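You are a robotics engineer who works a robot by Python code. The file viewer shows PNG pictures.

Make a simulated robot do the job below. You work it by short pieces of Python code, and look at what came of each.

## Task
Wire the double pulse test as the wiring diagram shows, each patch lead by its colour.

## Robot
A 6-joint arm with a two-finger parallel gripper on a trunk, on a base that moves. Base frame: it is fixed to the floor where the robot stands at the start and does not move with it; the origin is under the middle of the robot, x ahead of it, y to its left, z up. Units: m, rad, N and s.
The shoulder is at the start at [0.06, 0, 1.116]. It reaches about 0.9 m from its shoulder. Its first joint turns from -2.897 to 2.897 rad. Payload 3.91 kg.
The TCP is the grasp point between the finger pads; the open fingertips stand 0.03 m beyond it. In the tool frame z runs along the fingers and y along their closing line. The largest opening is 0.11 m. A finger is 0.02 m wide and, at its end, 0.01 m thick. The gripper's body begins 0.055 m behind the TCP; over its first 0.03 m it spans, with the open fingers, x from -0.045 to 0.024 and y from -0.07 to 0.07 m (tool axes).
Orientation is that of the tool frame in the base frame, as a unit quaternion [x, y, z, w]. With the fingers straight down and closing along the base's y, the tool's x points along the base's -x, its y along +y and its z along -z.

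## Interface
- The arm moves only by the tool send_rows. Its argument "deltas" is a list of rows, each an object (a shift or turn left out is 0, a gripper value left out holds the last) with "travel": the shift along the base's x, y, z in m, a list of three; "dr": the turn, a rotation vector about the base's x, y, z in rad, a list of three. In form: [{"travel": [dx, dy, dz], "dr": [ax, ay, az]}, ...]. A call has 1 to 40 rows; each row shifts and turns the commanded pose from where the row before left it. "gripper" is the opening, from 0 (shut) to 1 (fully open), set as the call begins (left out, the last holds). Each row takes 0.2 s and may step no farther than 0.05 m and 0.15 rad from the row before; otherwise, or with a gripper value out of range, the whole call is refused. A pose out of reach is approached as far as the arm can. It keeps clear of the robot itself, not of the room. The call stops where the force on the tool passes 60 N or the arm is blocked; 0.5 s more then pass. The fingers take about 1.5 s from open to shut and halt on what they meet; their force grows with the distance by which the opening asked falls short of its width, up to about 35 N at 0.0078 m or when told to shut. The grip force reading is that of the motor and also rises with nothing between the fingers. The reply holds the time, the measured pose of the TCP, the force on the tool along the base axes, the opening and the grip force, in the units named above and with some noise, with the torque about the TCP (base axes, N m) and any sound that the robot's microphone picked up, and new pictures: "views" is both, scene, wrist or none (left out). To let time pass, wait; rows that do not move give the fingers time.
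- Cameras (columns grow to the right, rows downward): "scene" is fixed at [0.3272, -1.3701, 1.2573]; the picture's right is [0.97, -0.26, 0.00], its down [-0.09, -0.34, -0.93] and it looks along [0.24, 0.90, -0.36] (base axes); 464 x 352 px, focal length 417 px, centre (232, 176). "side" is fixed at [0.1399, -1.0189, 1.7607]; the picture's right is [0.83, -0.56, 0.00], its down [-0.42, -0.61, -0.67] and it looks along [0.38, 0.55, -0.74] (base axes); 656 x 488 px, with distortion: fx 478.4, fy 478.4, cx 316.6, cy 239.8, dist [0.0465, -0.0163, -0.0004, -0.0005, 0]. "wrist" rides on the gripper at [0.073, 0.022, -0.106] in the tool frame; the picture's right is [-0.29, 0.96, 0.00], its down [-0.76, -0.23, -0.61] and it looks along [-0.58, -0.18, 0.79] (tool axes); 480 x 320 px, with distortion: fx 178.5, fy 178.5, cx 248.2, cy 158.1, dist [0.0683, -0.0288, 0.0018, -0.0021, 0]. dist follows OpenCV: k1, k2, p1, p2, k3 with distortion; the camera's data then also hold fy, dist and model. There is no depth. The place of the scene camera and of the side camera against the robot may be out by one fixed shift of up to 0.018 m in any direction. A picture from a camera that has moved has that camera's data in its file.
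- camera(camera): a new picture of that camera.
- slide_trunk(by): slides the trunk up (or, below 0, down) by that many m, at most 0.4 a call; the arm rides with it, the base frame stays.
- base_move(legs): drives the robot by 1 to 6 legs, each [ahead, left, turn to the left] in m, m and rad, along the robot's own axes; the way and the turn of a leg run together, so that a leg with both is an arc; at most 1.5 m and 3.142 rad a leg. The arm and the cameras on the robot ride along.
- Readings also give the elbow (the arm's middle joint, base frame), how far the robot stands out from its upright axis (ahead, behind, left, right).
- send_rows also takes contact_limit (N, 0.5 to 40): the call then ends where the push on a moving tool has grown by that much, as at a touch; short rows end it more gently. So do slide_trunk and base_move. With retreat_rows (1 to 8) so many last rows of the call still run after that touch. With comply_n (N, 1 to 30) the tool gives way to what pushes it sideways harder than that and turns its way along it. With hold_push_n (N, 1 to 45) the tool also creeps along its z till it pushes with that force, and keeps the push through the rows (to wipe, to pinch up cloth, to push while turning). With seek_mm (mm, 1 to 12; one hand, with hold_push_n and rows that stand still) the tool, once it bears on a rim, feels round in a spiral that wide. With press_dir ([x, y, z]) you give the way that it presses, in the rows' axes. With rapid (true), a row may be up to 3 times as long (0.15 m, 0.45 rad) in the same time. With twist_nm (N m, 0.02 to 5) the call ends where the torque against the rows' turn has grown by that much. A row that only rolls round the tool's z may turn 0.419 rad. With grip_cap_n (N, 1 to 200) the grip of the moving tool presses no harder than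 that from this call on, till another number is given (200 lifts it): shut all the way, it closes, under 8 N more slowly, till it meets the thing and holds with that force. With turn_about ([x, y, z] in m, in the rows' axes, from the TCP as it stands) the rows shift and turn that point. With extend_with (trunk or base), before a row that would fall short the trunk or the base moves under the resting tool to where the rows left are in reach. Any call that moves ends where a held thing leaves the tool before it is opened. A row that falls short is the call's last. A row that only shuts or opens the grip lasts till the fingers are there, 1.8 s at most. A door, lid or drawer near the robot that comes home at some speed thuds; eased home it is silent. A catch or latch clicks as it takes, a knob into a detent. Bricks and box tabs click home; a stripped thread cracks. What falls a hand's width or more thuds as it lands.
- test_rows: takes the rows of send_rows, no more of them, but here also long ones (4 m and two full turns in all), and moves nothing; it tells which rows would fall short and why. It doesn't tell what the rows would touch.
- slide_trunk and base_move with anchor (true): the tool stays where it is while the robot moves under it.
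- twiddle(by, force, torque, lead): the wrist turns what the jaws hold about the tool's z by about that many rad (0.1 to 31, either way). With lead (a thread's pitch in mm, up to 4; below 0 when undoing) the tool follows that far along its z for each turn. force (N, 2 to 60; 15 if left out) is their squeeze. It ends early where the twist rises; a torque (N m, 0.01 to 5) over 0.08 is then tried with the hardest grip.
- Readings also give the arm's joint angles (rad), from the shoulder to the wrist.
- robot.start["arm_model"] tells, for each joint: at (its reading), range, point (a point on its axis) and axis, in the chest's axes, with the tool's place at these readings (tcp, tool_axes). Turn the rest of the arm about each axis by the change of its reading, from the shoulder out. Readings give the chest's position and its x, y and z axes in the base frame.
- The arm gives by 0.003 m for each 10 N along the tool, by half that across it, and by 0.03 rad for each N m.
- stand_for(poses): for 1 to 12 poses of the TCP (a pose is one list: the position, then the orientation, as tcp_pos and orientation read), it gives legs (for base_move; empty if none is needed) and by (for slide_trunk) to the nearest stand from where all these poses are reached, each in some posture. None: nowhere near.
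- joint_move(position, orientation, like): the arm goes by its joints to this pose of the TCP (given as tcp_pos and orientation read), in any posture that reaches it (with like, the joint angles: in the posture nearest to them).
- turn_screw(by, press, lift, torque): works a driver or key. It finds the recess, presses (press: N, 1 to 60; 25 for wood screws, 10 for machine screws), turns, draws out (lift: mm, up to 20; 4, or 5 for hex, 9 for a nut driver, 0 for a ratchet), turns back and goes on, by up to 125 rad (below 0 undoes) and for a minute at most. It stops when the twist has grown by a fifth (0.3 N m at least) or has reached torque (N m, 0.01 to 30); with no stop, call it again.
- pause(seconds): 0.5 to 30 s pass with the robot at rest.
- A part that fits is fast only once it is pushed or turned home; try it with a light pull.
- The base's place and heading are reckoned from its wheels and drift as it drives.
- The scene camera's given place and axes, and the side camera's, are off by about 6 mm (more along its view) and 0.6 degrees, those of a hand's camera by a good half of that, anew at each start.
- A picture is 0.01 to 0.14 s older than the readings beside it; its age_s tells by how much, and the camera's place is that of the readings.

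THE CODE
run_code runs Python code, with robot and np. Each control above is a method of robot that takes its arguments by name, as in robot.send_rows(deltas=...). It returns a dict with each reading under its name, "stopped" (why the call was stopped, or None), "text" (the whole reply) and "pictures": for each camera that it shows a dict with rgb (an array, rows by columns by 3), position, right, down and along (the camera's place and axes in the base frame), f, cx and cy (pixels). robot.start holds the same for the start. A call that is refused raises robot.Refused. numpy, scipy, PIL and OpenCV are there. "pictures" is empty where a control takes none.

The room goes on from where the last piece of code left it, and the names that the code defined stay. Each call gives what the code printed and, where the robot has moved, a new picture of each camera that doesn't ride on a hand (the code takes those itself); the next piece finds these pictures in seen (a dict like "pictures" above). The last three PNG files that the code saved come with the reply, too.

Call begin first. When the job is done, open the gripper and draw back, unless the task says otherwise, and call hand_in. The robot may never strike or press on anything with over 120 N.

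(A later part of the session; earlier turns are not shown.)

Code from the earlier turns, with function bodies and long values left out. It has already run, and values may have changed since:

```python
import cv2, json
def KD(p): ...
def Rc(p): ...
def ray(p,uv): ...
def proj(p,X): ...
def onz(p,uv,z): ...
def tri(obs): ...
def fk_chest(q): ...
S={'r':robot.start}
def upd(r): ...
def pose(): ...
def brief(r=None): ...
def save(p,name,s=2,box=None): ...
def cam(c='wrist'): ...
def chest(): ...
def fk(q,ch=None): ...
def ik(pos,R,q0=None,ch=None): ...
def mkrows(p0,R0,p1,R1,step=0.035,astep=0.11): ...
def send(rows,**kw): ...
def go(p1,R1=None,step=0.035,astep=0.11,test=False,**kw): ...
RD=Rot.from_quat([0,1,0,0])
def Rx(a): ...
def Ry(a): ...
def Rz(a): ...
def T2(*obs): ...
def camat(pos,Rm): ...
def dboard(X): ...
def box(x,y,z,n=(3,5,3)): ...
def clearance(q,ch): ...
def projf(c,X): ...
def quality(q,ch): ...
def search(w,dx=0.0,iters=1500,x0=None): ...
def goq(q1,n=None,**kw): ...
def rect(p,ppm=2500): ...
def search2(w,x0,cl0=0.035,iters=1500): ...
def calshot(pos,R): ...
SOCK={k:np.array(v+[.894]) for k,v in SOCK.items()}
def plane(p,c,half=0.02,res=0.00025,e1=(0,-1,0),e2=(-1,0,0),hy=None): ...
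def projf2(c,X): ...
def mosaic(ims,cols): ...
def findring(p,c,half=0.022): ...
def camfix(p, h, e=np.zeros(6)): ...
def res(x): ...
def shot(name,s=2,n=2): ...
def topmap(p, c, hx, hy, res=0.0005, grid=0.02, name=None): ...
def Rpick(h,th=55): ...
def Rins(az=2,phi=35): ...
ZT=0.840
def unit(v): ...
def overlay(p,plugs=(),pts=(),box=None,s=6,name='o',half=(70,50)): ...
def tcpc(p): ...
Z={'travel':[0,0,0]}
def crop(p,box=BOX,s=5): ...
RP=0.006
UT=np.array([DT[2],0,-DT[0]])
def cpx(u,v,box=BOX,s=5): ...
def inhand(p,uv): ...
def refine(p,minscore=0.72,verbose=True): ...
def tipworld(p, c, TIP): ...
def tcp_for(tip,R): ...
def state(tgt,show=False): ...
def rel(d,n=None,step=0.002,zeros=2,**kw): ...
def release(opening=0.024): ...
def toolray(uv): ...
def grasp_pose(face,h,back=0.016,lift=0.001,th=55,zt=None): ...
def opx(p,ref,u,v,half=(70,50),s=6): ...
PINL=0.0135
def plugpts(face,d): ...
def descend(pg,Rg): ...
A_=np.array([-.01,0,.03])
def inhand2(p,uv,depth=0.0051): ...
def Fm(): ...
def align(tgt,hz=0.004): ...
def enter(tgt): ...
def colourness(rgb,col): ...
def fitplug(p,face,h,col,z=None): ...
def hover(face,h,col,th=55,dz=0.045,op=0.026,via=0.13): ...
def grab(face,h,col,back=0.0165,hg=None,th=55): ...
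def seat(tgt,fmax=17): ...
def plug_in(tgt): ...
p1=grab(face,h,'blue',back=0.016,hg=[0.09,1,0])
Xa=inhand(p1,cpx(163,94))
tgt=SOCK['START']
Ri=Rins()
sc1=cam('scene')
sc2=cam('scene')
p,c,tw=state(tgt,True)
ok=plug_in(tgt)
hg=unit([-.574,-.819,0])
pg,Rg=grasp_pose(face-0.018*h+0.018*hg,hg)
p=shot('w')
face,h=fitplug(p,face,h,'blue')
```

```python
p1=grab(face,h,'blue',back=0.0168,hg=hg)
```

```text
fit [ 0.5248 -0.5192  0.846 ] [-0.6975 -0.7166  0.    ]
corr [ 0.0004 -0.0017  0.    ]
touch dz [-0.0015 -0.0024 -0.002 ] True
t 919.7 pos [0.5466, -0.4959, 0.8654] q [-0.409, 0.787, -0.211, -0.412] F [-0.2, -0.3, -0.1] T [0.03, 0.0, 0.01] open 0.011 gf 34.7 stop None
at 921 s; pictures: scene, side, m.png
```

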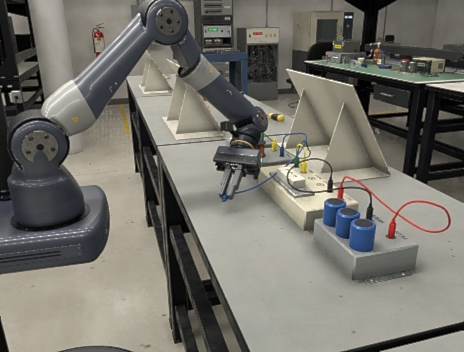

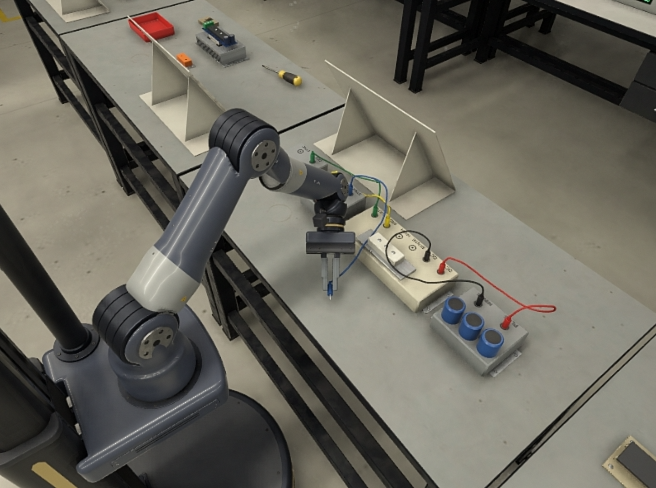

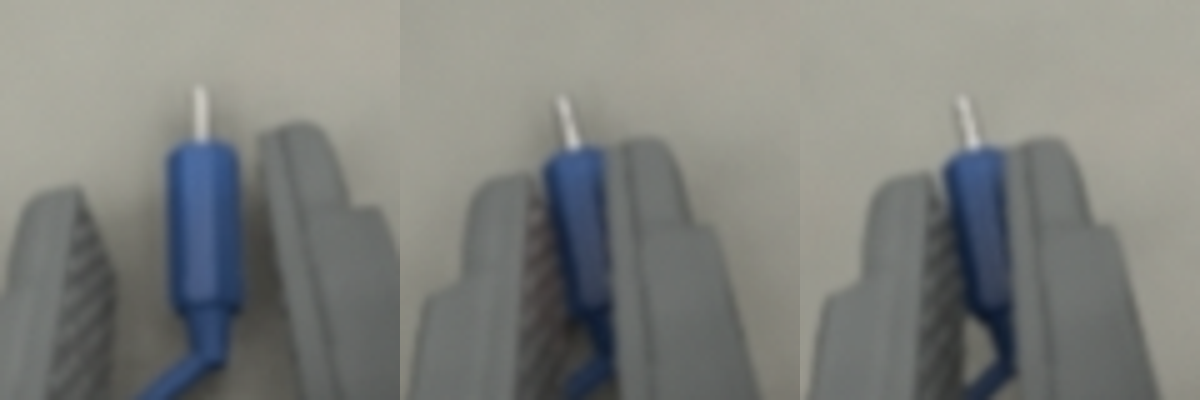

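```python
Xa=inhand(p1,cpx(160,94)); print((Xa-A_)@UT)
TIP=inhand2(p1,cpx(160,94))
tgt=SOCK['HIGH'];Ri=Rins()
go([0.59,-0.47,1.02],Rpick(hg,20),step=0.015,astep=0.06); sc1=cam('scene')
go([0.69,-0.47,1.12],Ri,step=0.015,astep=0.06); brief(); sc2=cam('scene')
go([0.80,-0.50,1.11],Ri,step=0.012,contact_limit=4); brief()
go([0.81,-0.52,1.03],Ri,step=0.012,contact_limit=4); brief(); sc3=cam('scene')
go(tcp_for(tgt+[0.01,0,0.08],Ri),Ri,step=0.012,contact_limit=4)
go(tcp_for(tgt+[0,0,0.025],Ri),Ri,step=0.008,contact_limit=4); p,c,tw=state(tgt,True); refine(p)
overlay(c,[(tw+[0,0,PINL],[0,0,-1])],[tgt],half=(60,60),s=6);
save(mosaic([crop(x,(200,50,420,240),2) for x in (sc1,sc2,sc3,cam('scene'))],2),'sc',1)
```

```text
0.0043536053928750875
TIP [ 0.0114 -0.0007  0.0517] along 0.030052851779755745
t 928.8 pos [0.6885, -0.4712, 1.1208] q [-0.014, 0.954, 0.007, 0.301] F [-0.1, -0.2, 0.4] T [-0.02, 0.04, 0.0] open 0.011 gf 34.9 stop None
t 933.9 pos [0.7997, -0.4995, 1.1105] q [-0.016, 0.953, 0.003, 0.301] F [0.4, 0.3, -0.2] T [-0.03, 0.01, 0.0] open 0.011 gf 34.7 stop None
t 937.7 pos [0.8119, -0.5197, 1.028] q [-0.017, 0.953, 0.004, 0.301] F [-0.1, 0.3, -0.3] T [-0.04, 0.02, -0.04] open 0.011 gf 35.3 stop None
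tip-sock mm [ 1.1 -1.6 26.2] F [-0.6, -0.6, 0.0] T [-0.01, 0.0, 0.01] stop False
rings [('HIGH', 0.92)] e [-0.0005 -0.0002 -0.0001 -0.0003  0.0006  0.0002] res 0.03136751573472907
at 944 s; pictures: scene, side, w.png, o.png, sc.png
```

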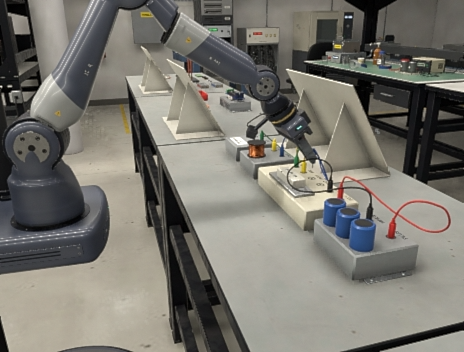

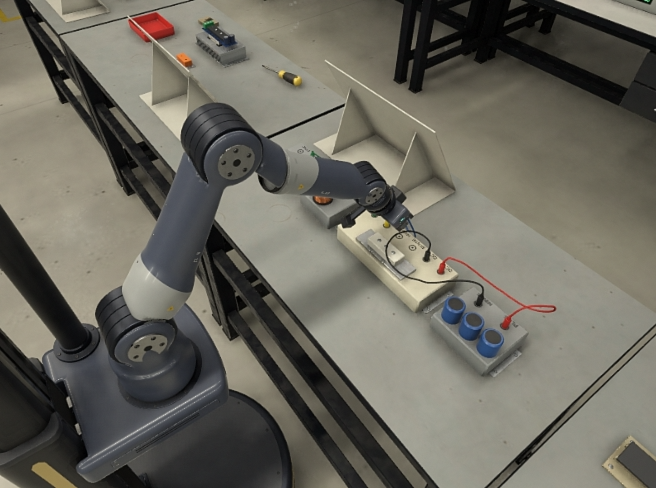

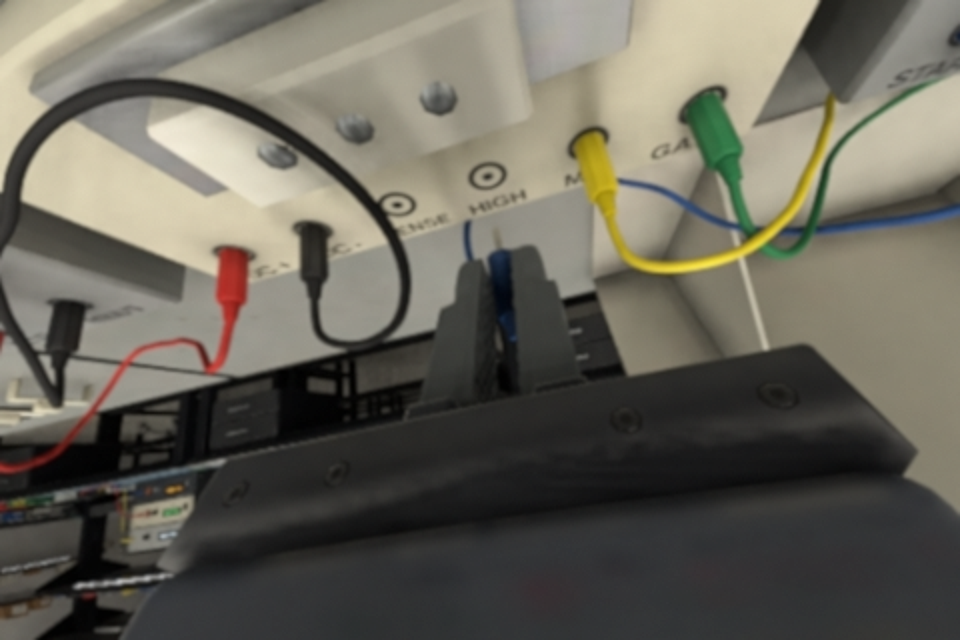

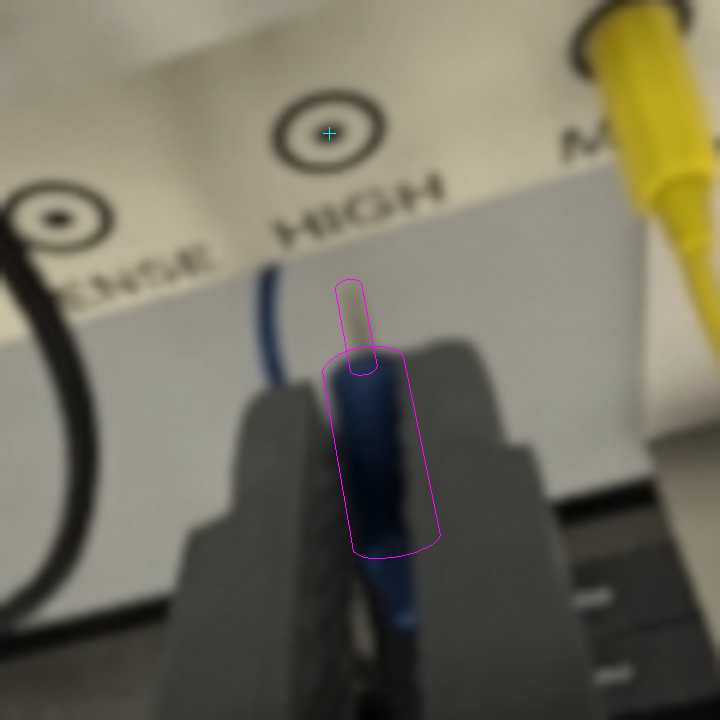

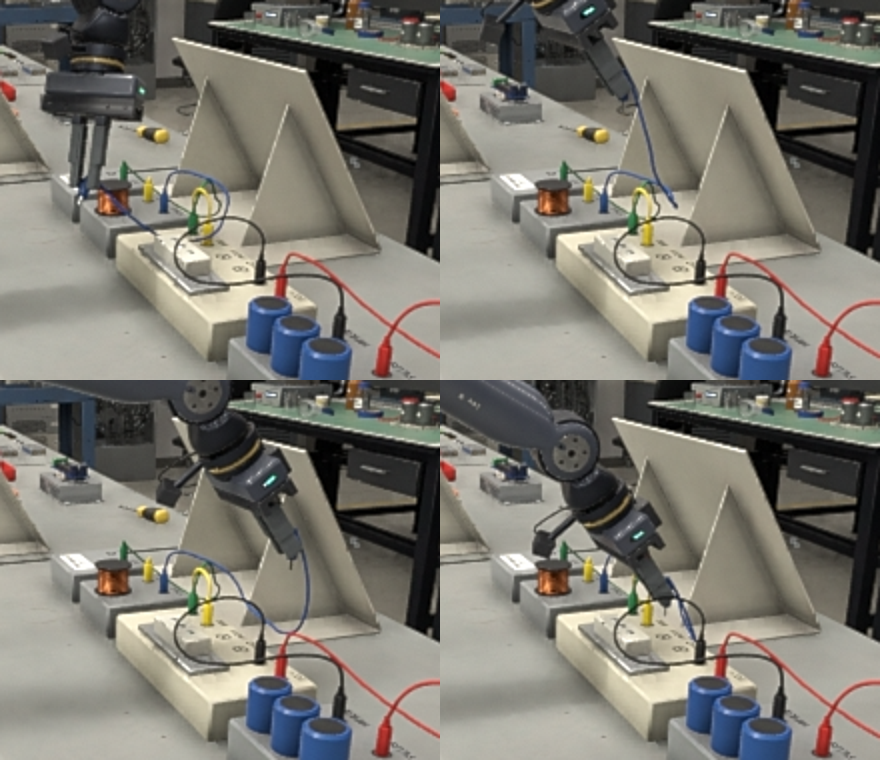

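```python
ok=plug_in(tgt); print(ok)
if ok:
    release(0.022); shot('w')
    go([0.66,-0.48,1.10],Rz(17)*RD); send([Z]*3,gripper=1); p=shot('w2')
```

```text
tip-sock mm [ 1.1 -1.6 26.2] F [-0.6, -0.6, 0.0] T [-0.01, 0.0, 0.01] stop False
tip-sock mm [-1.8  0.4  7.7] F [0.3, -0.1, 0.0] T [0.02, -0.01, 0.0] stop False
tip-sock mm [-0.4  0.2  3.6] F [-0.3, 0.3, -0.3] T [0.04, 0.02, -0.04] stop False
tip-sock mm [-0.5 -0.8  4.4] F [0.3, -0.8, 0.2] T [-0.04, 0.0, -0.03] stop False
tip-sock mm [-0.2 -0.   1.9] F [-0.3, -0.1, 0.5] T [0.02, -0.02, 0.03] stop False
tip-sock mm [-0.6  0.1  0.3] F [0.4, 0.6, 0.2] T [0.05, 0.01, 0.02] stop False
tip-sock mm [-0.4 -0.3 -1.9] F [0.4, 0.2, 2.0] T [0.03, -0.08, 0.0] stop False
tip-sock mm [-0.3 -0.5 -3.9] F [2.1, -1.9, 2.0] T [-0.07, -0.15, -0.02] stop False
tip-sock mm [ 0.6  0.3 -6.4] F [0.8, 1.3, 4.0] T [0.06, -0.17, 0.03] stop False
tip-sock mm [-0.5 -0.5 -8.2] F [0.8, -0.7, 3.2] T [-0.06, -0.13, -0.02] stop False
tip-sock mm [ 1.2 -0.6 -8.4] F [0.8, -0.9, 4.6] T [-0.08, -0.13, -0.01] stop False
tip-sock mm [ 0.4 -0.7 -8.9] F [0.1, -2.2, 7.7] T [-0.07, -0.1, -0.01] stop False
tip-sock mm [ 0.9 -0.7 -8.7] F [1.0, 0.3, 8.5] T [0.03, -0.2, 0.02] stop False
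tip-sock mm [  2.2  -0.2 -10.8] F [2.1, 0.4, 9.9] T [0.03, -0.28, -0.01] stop False
tip-sock mm [  0.7  -1.1 -13.7] F [-0.4, -0.4, 9.7] T [0.06, -0.2, 0.01] stop False
tip-sock mm [  0.9  -1.2 -14.6] F [1.6, 3.3, 12.8] T [0.1, -0.3, 0.05] stop False
tip-sock mm [  0.7  -1.  -14.1] F [-0.7, -1.3, 16.0] T [-0.01, -0.31, -0.01] stop False
tip-sock mm [  1.6  -1.4 -14.4] F [-2.0, -1.8, 18.1] T [-0.09, -0.32, -0.02] stop False
-- unload
tip-sock mm [  0.2  -1.1 -13.8] F [-0.7, -1.1, 14.1] T [-0.02, -0.38, -0.03] stop False
tip-sock mm [  0.1  -1.  -14.5] F [0.4, 1.1, 6.5] T [0.0, -0.22, -0.01] stop False
tip-sock mm [  0.7  -0.9 -13.7] F [0.7, 1.0, 6.4] T [0.0, -0.21, 0.02] stop False
tip-sock mm [  0.2  -2.2 -16.1] F [1.0, 1.1, 2.4] T [0.02, -0.12, 0.06] stop False
tip-sock mm [ -0.3  -0.3 -14.2] F [0.9, 1.4, -0.3] T [0.05, -0.1, 0.02] stop False
tip-sock mm [ -0.   -0.2 -14.1] F [0.1, -1.4, -1.0] T [-0.06, -0.06, -0.03] stop False
tip-sock mm [  0.7  -0.2 -14.4] F [0.8, -1.9, -3.6] T [-0.09, 0.01, 0.0] stop False
tip-sock mm [  0.7  -0.2 -14.4] F [-2.6, -1.0, -0.2] T [-0.07, 0.11, -0.03] stop False
depths 0.01441721403731444 0.014448682657038692
True
t 977.5 pos [0.7451, -0.4859, 0.9244] q [-0.016, 0.954, 0.002, 0.299] F [0.6, 0.7, -0.1] T [-0.01, 0.02, -0.02] open 0.0215 gf 0.0 stop None
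t 980.1 pos [0.7207, -0.4852, 0.956] q [-0.016, 0.954, 0.002, 0.299] F [0.0, 0.3, -0.3] T [0.02, 0.06, 0.01] open 0.0215 gf 0.1 stop None
at 985 s; pictures: scene, side, m.png, w.png, w2.png
```

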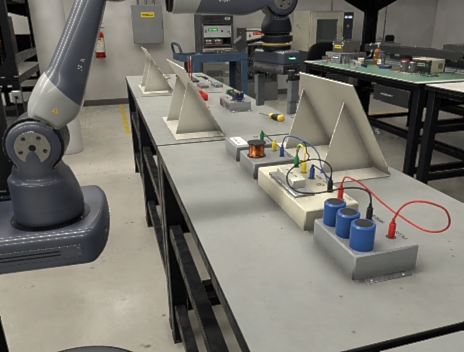

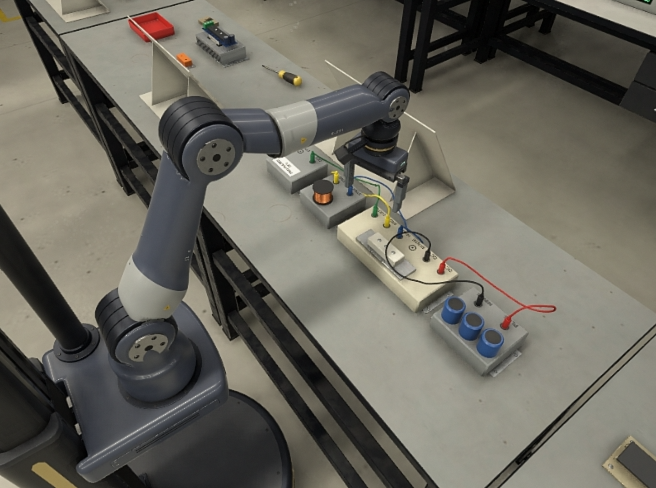

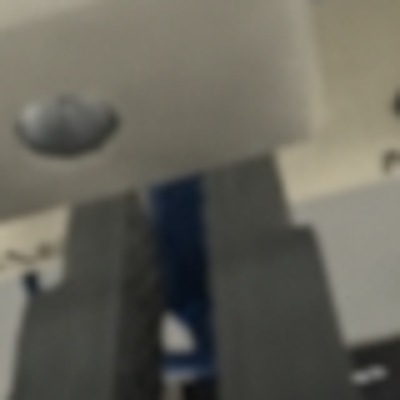

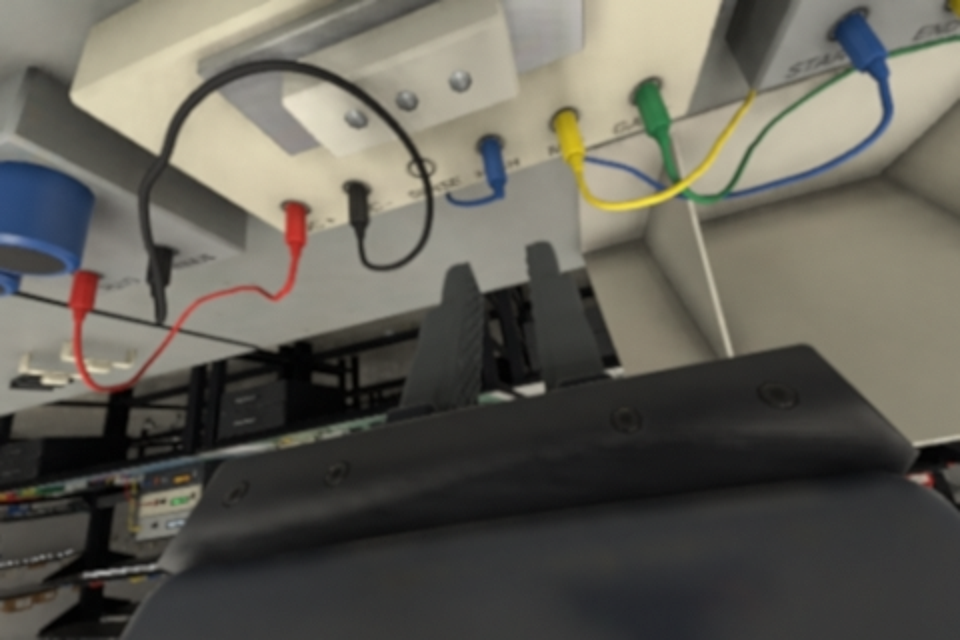

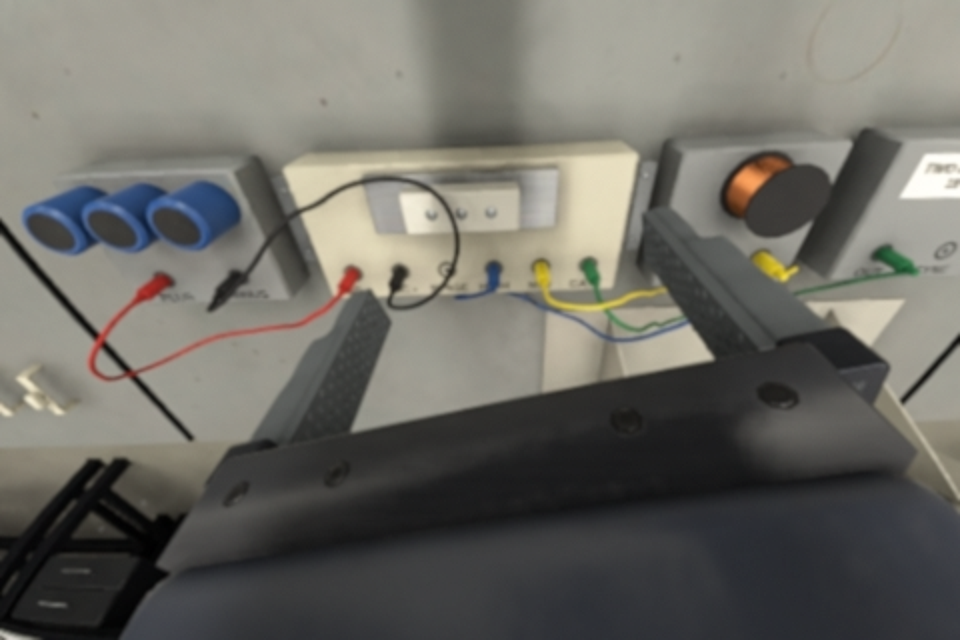

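```python
tiles=[]
for y,ks in [(-0.76,['PLUS','MINUS']),(-0.60,['DC+','DC-']),(-0.45,['HIGH','MID','GATE']),(-0.33,['START']),(-0.18,['END','OUT'])]:
    go([0.70,y,1.05],Rz(17)*Ry(-22)*RD); p=shot('v%d'%len(tiles),s=0,n=4); c=refine(p,verbose=False)
    for k in ks:
        im=overlay(c,[(SOCK[k],[0,0,-1])],half=(22,28),s=6,name=None); cv2.putText(im,k,(5,20),0,0.7,(255,255,255),2); tiles.append(im)
save(mosaic(tiles,5),'m',1)
go([0.50,-0.45,1.15],Rz(17)*RD); upd(robot.pause(seconds=5)); brief()
save(crop(cam('side'),(250,110,590,400),3),'sd',1); save(crop(cam('scene'),(210,100,464,300),4),'sc',1)
```

```text
t 1003.4 pos [0.4962, -0.4533, 1.1518] q [-0.147, 0.989, -0.002, 0.002] F [0.4, 0.5, -1.1] T [0.01, 0.0, 0.02] open 0.1103 gf 0.0 stop None
at 1003 s; pictures: scene, side, m.png, sd.png, sc.png
```

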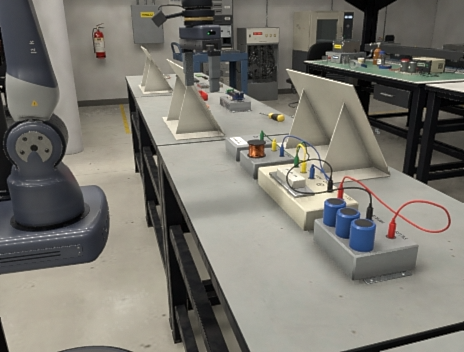

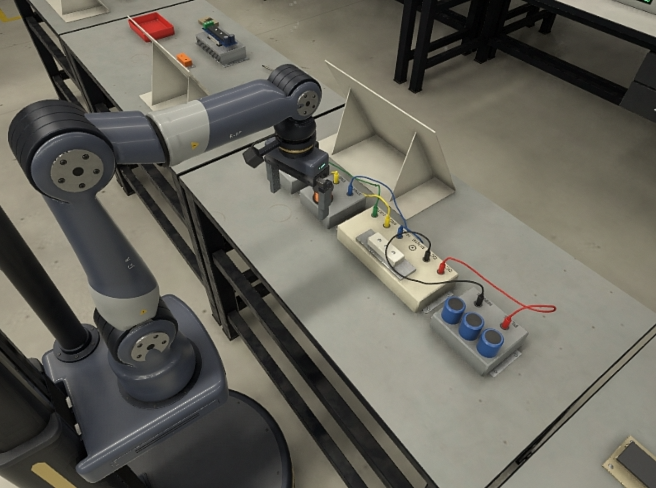

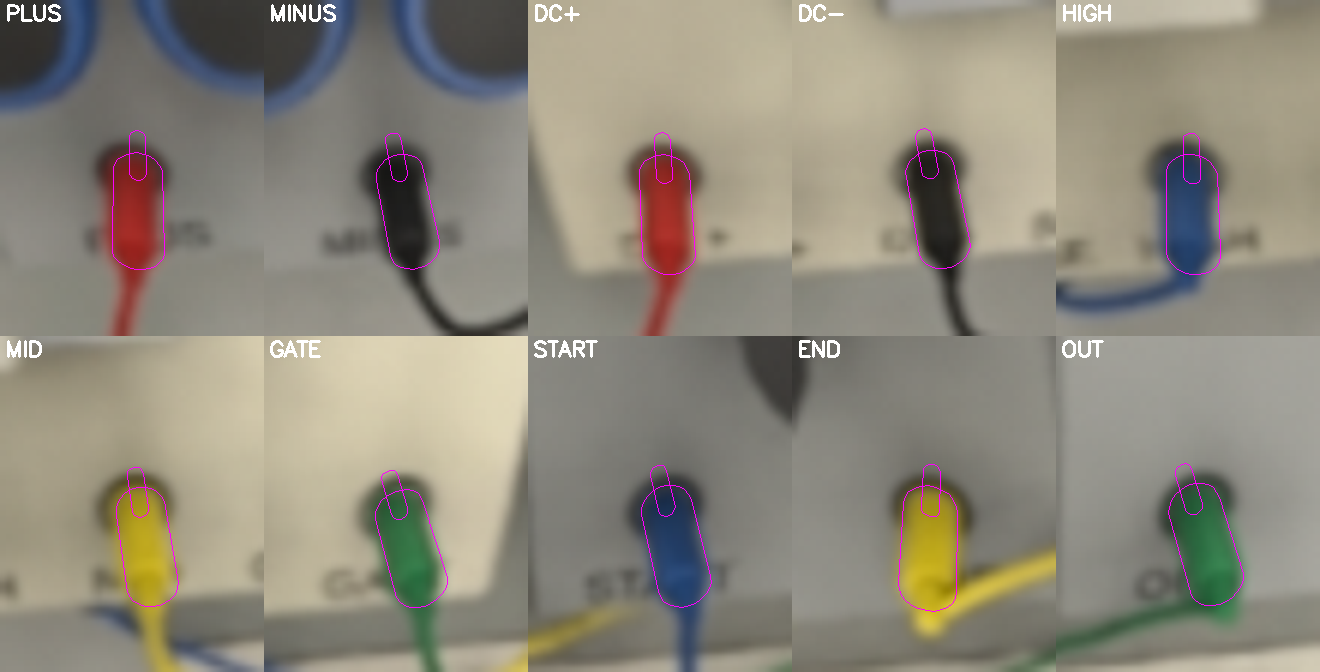

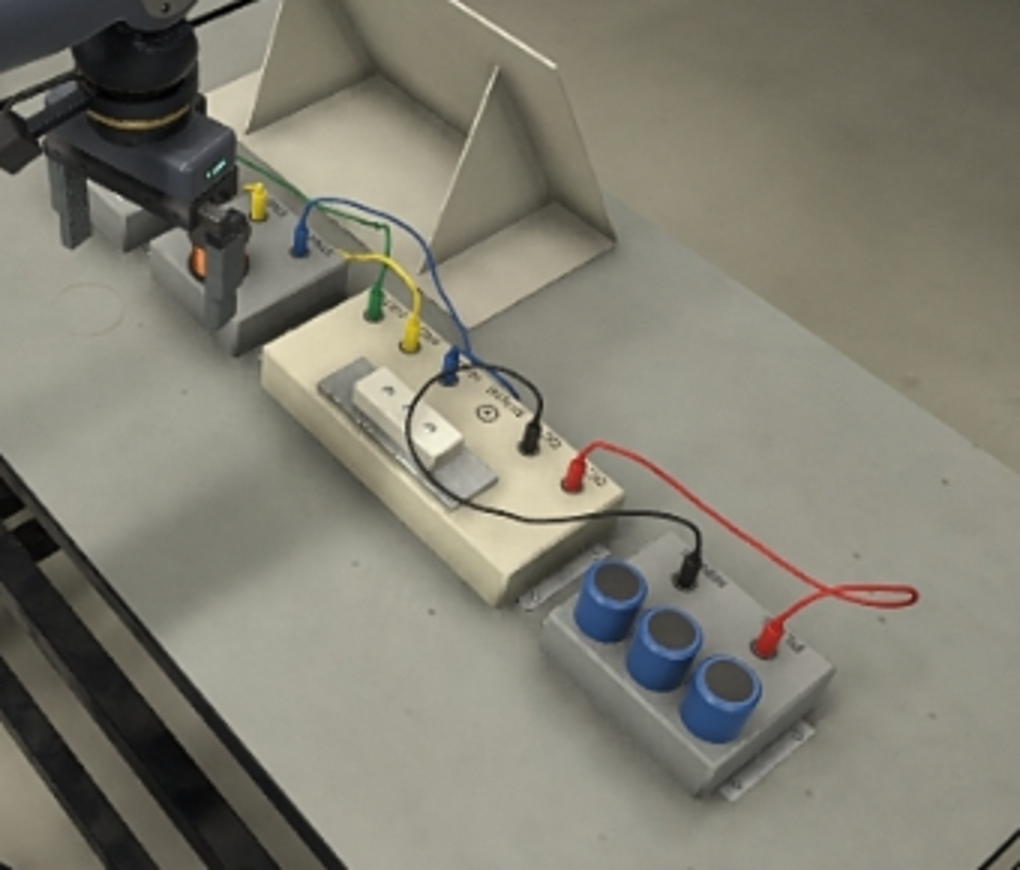

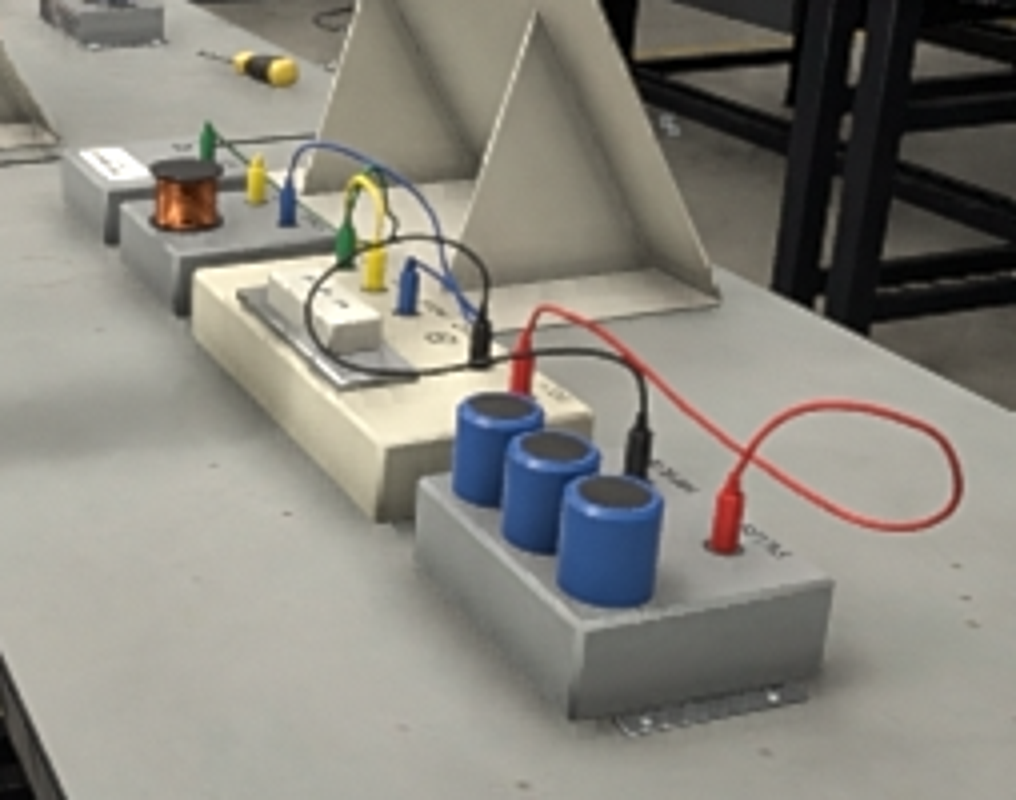

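Request:
hand_in()

```text
Handed in.
```

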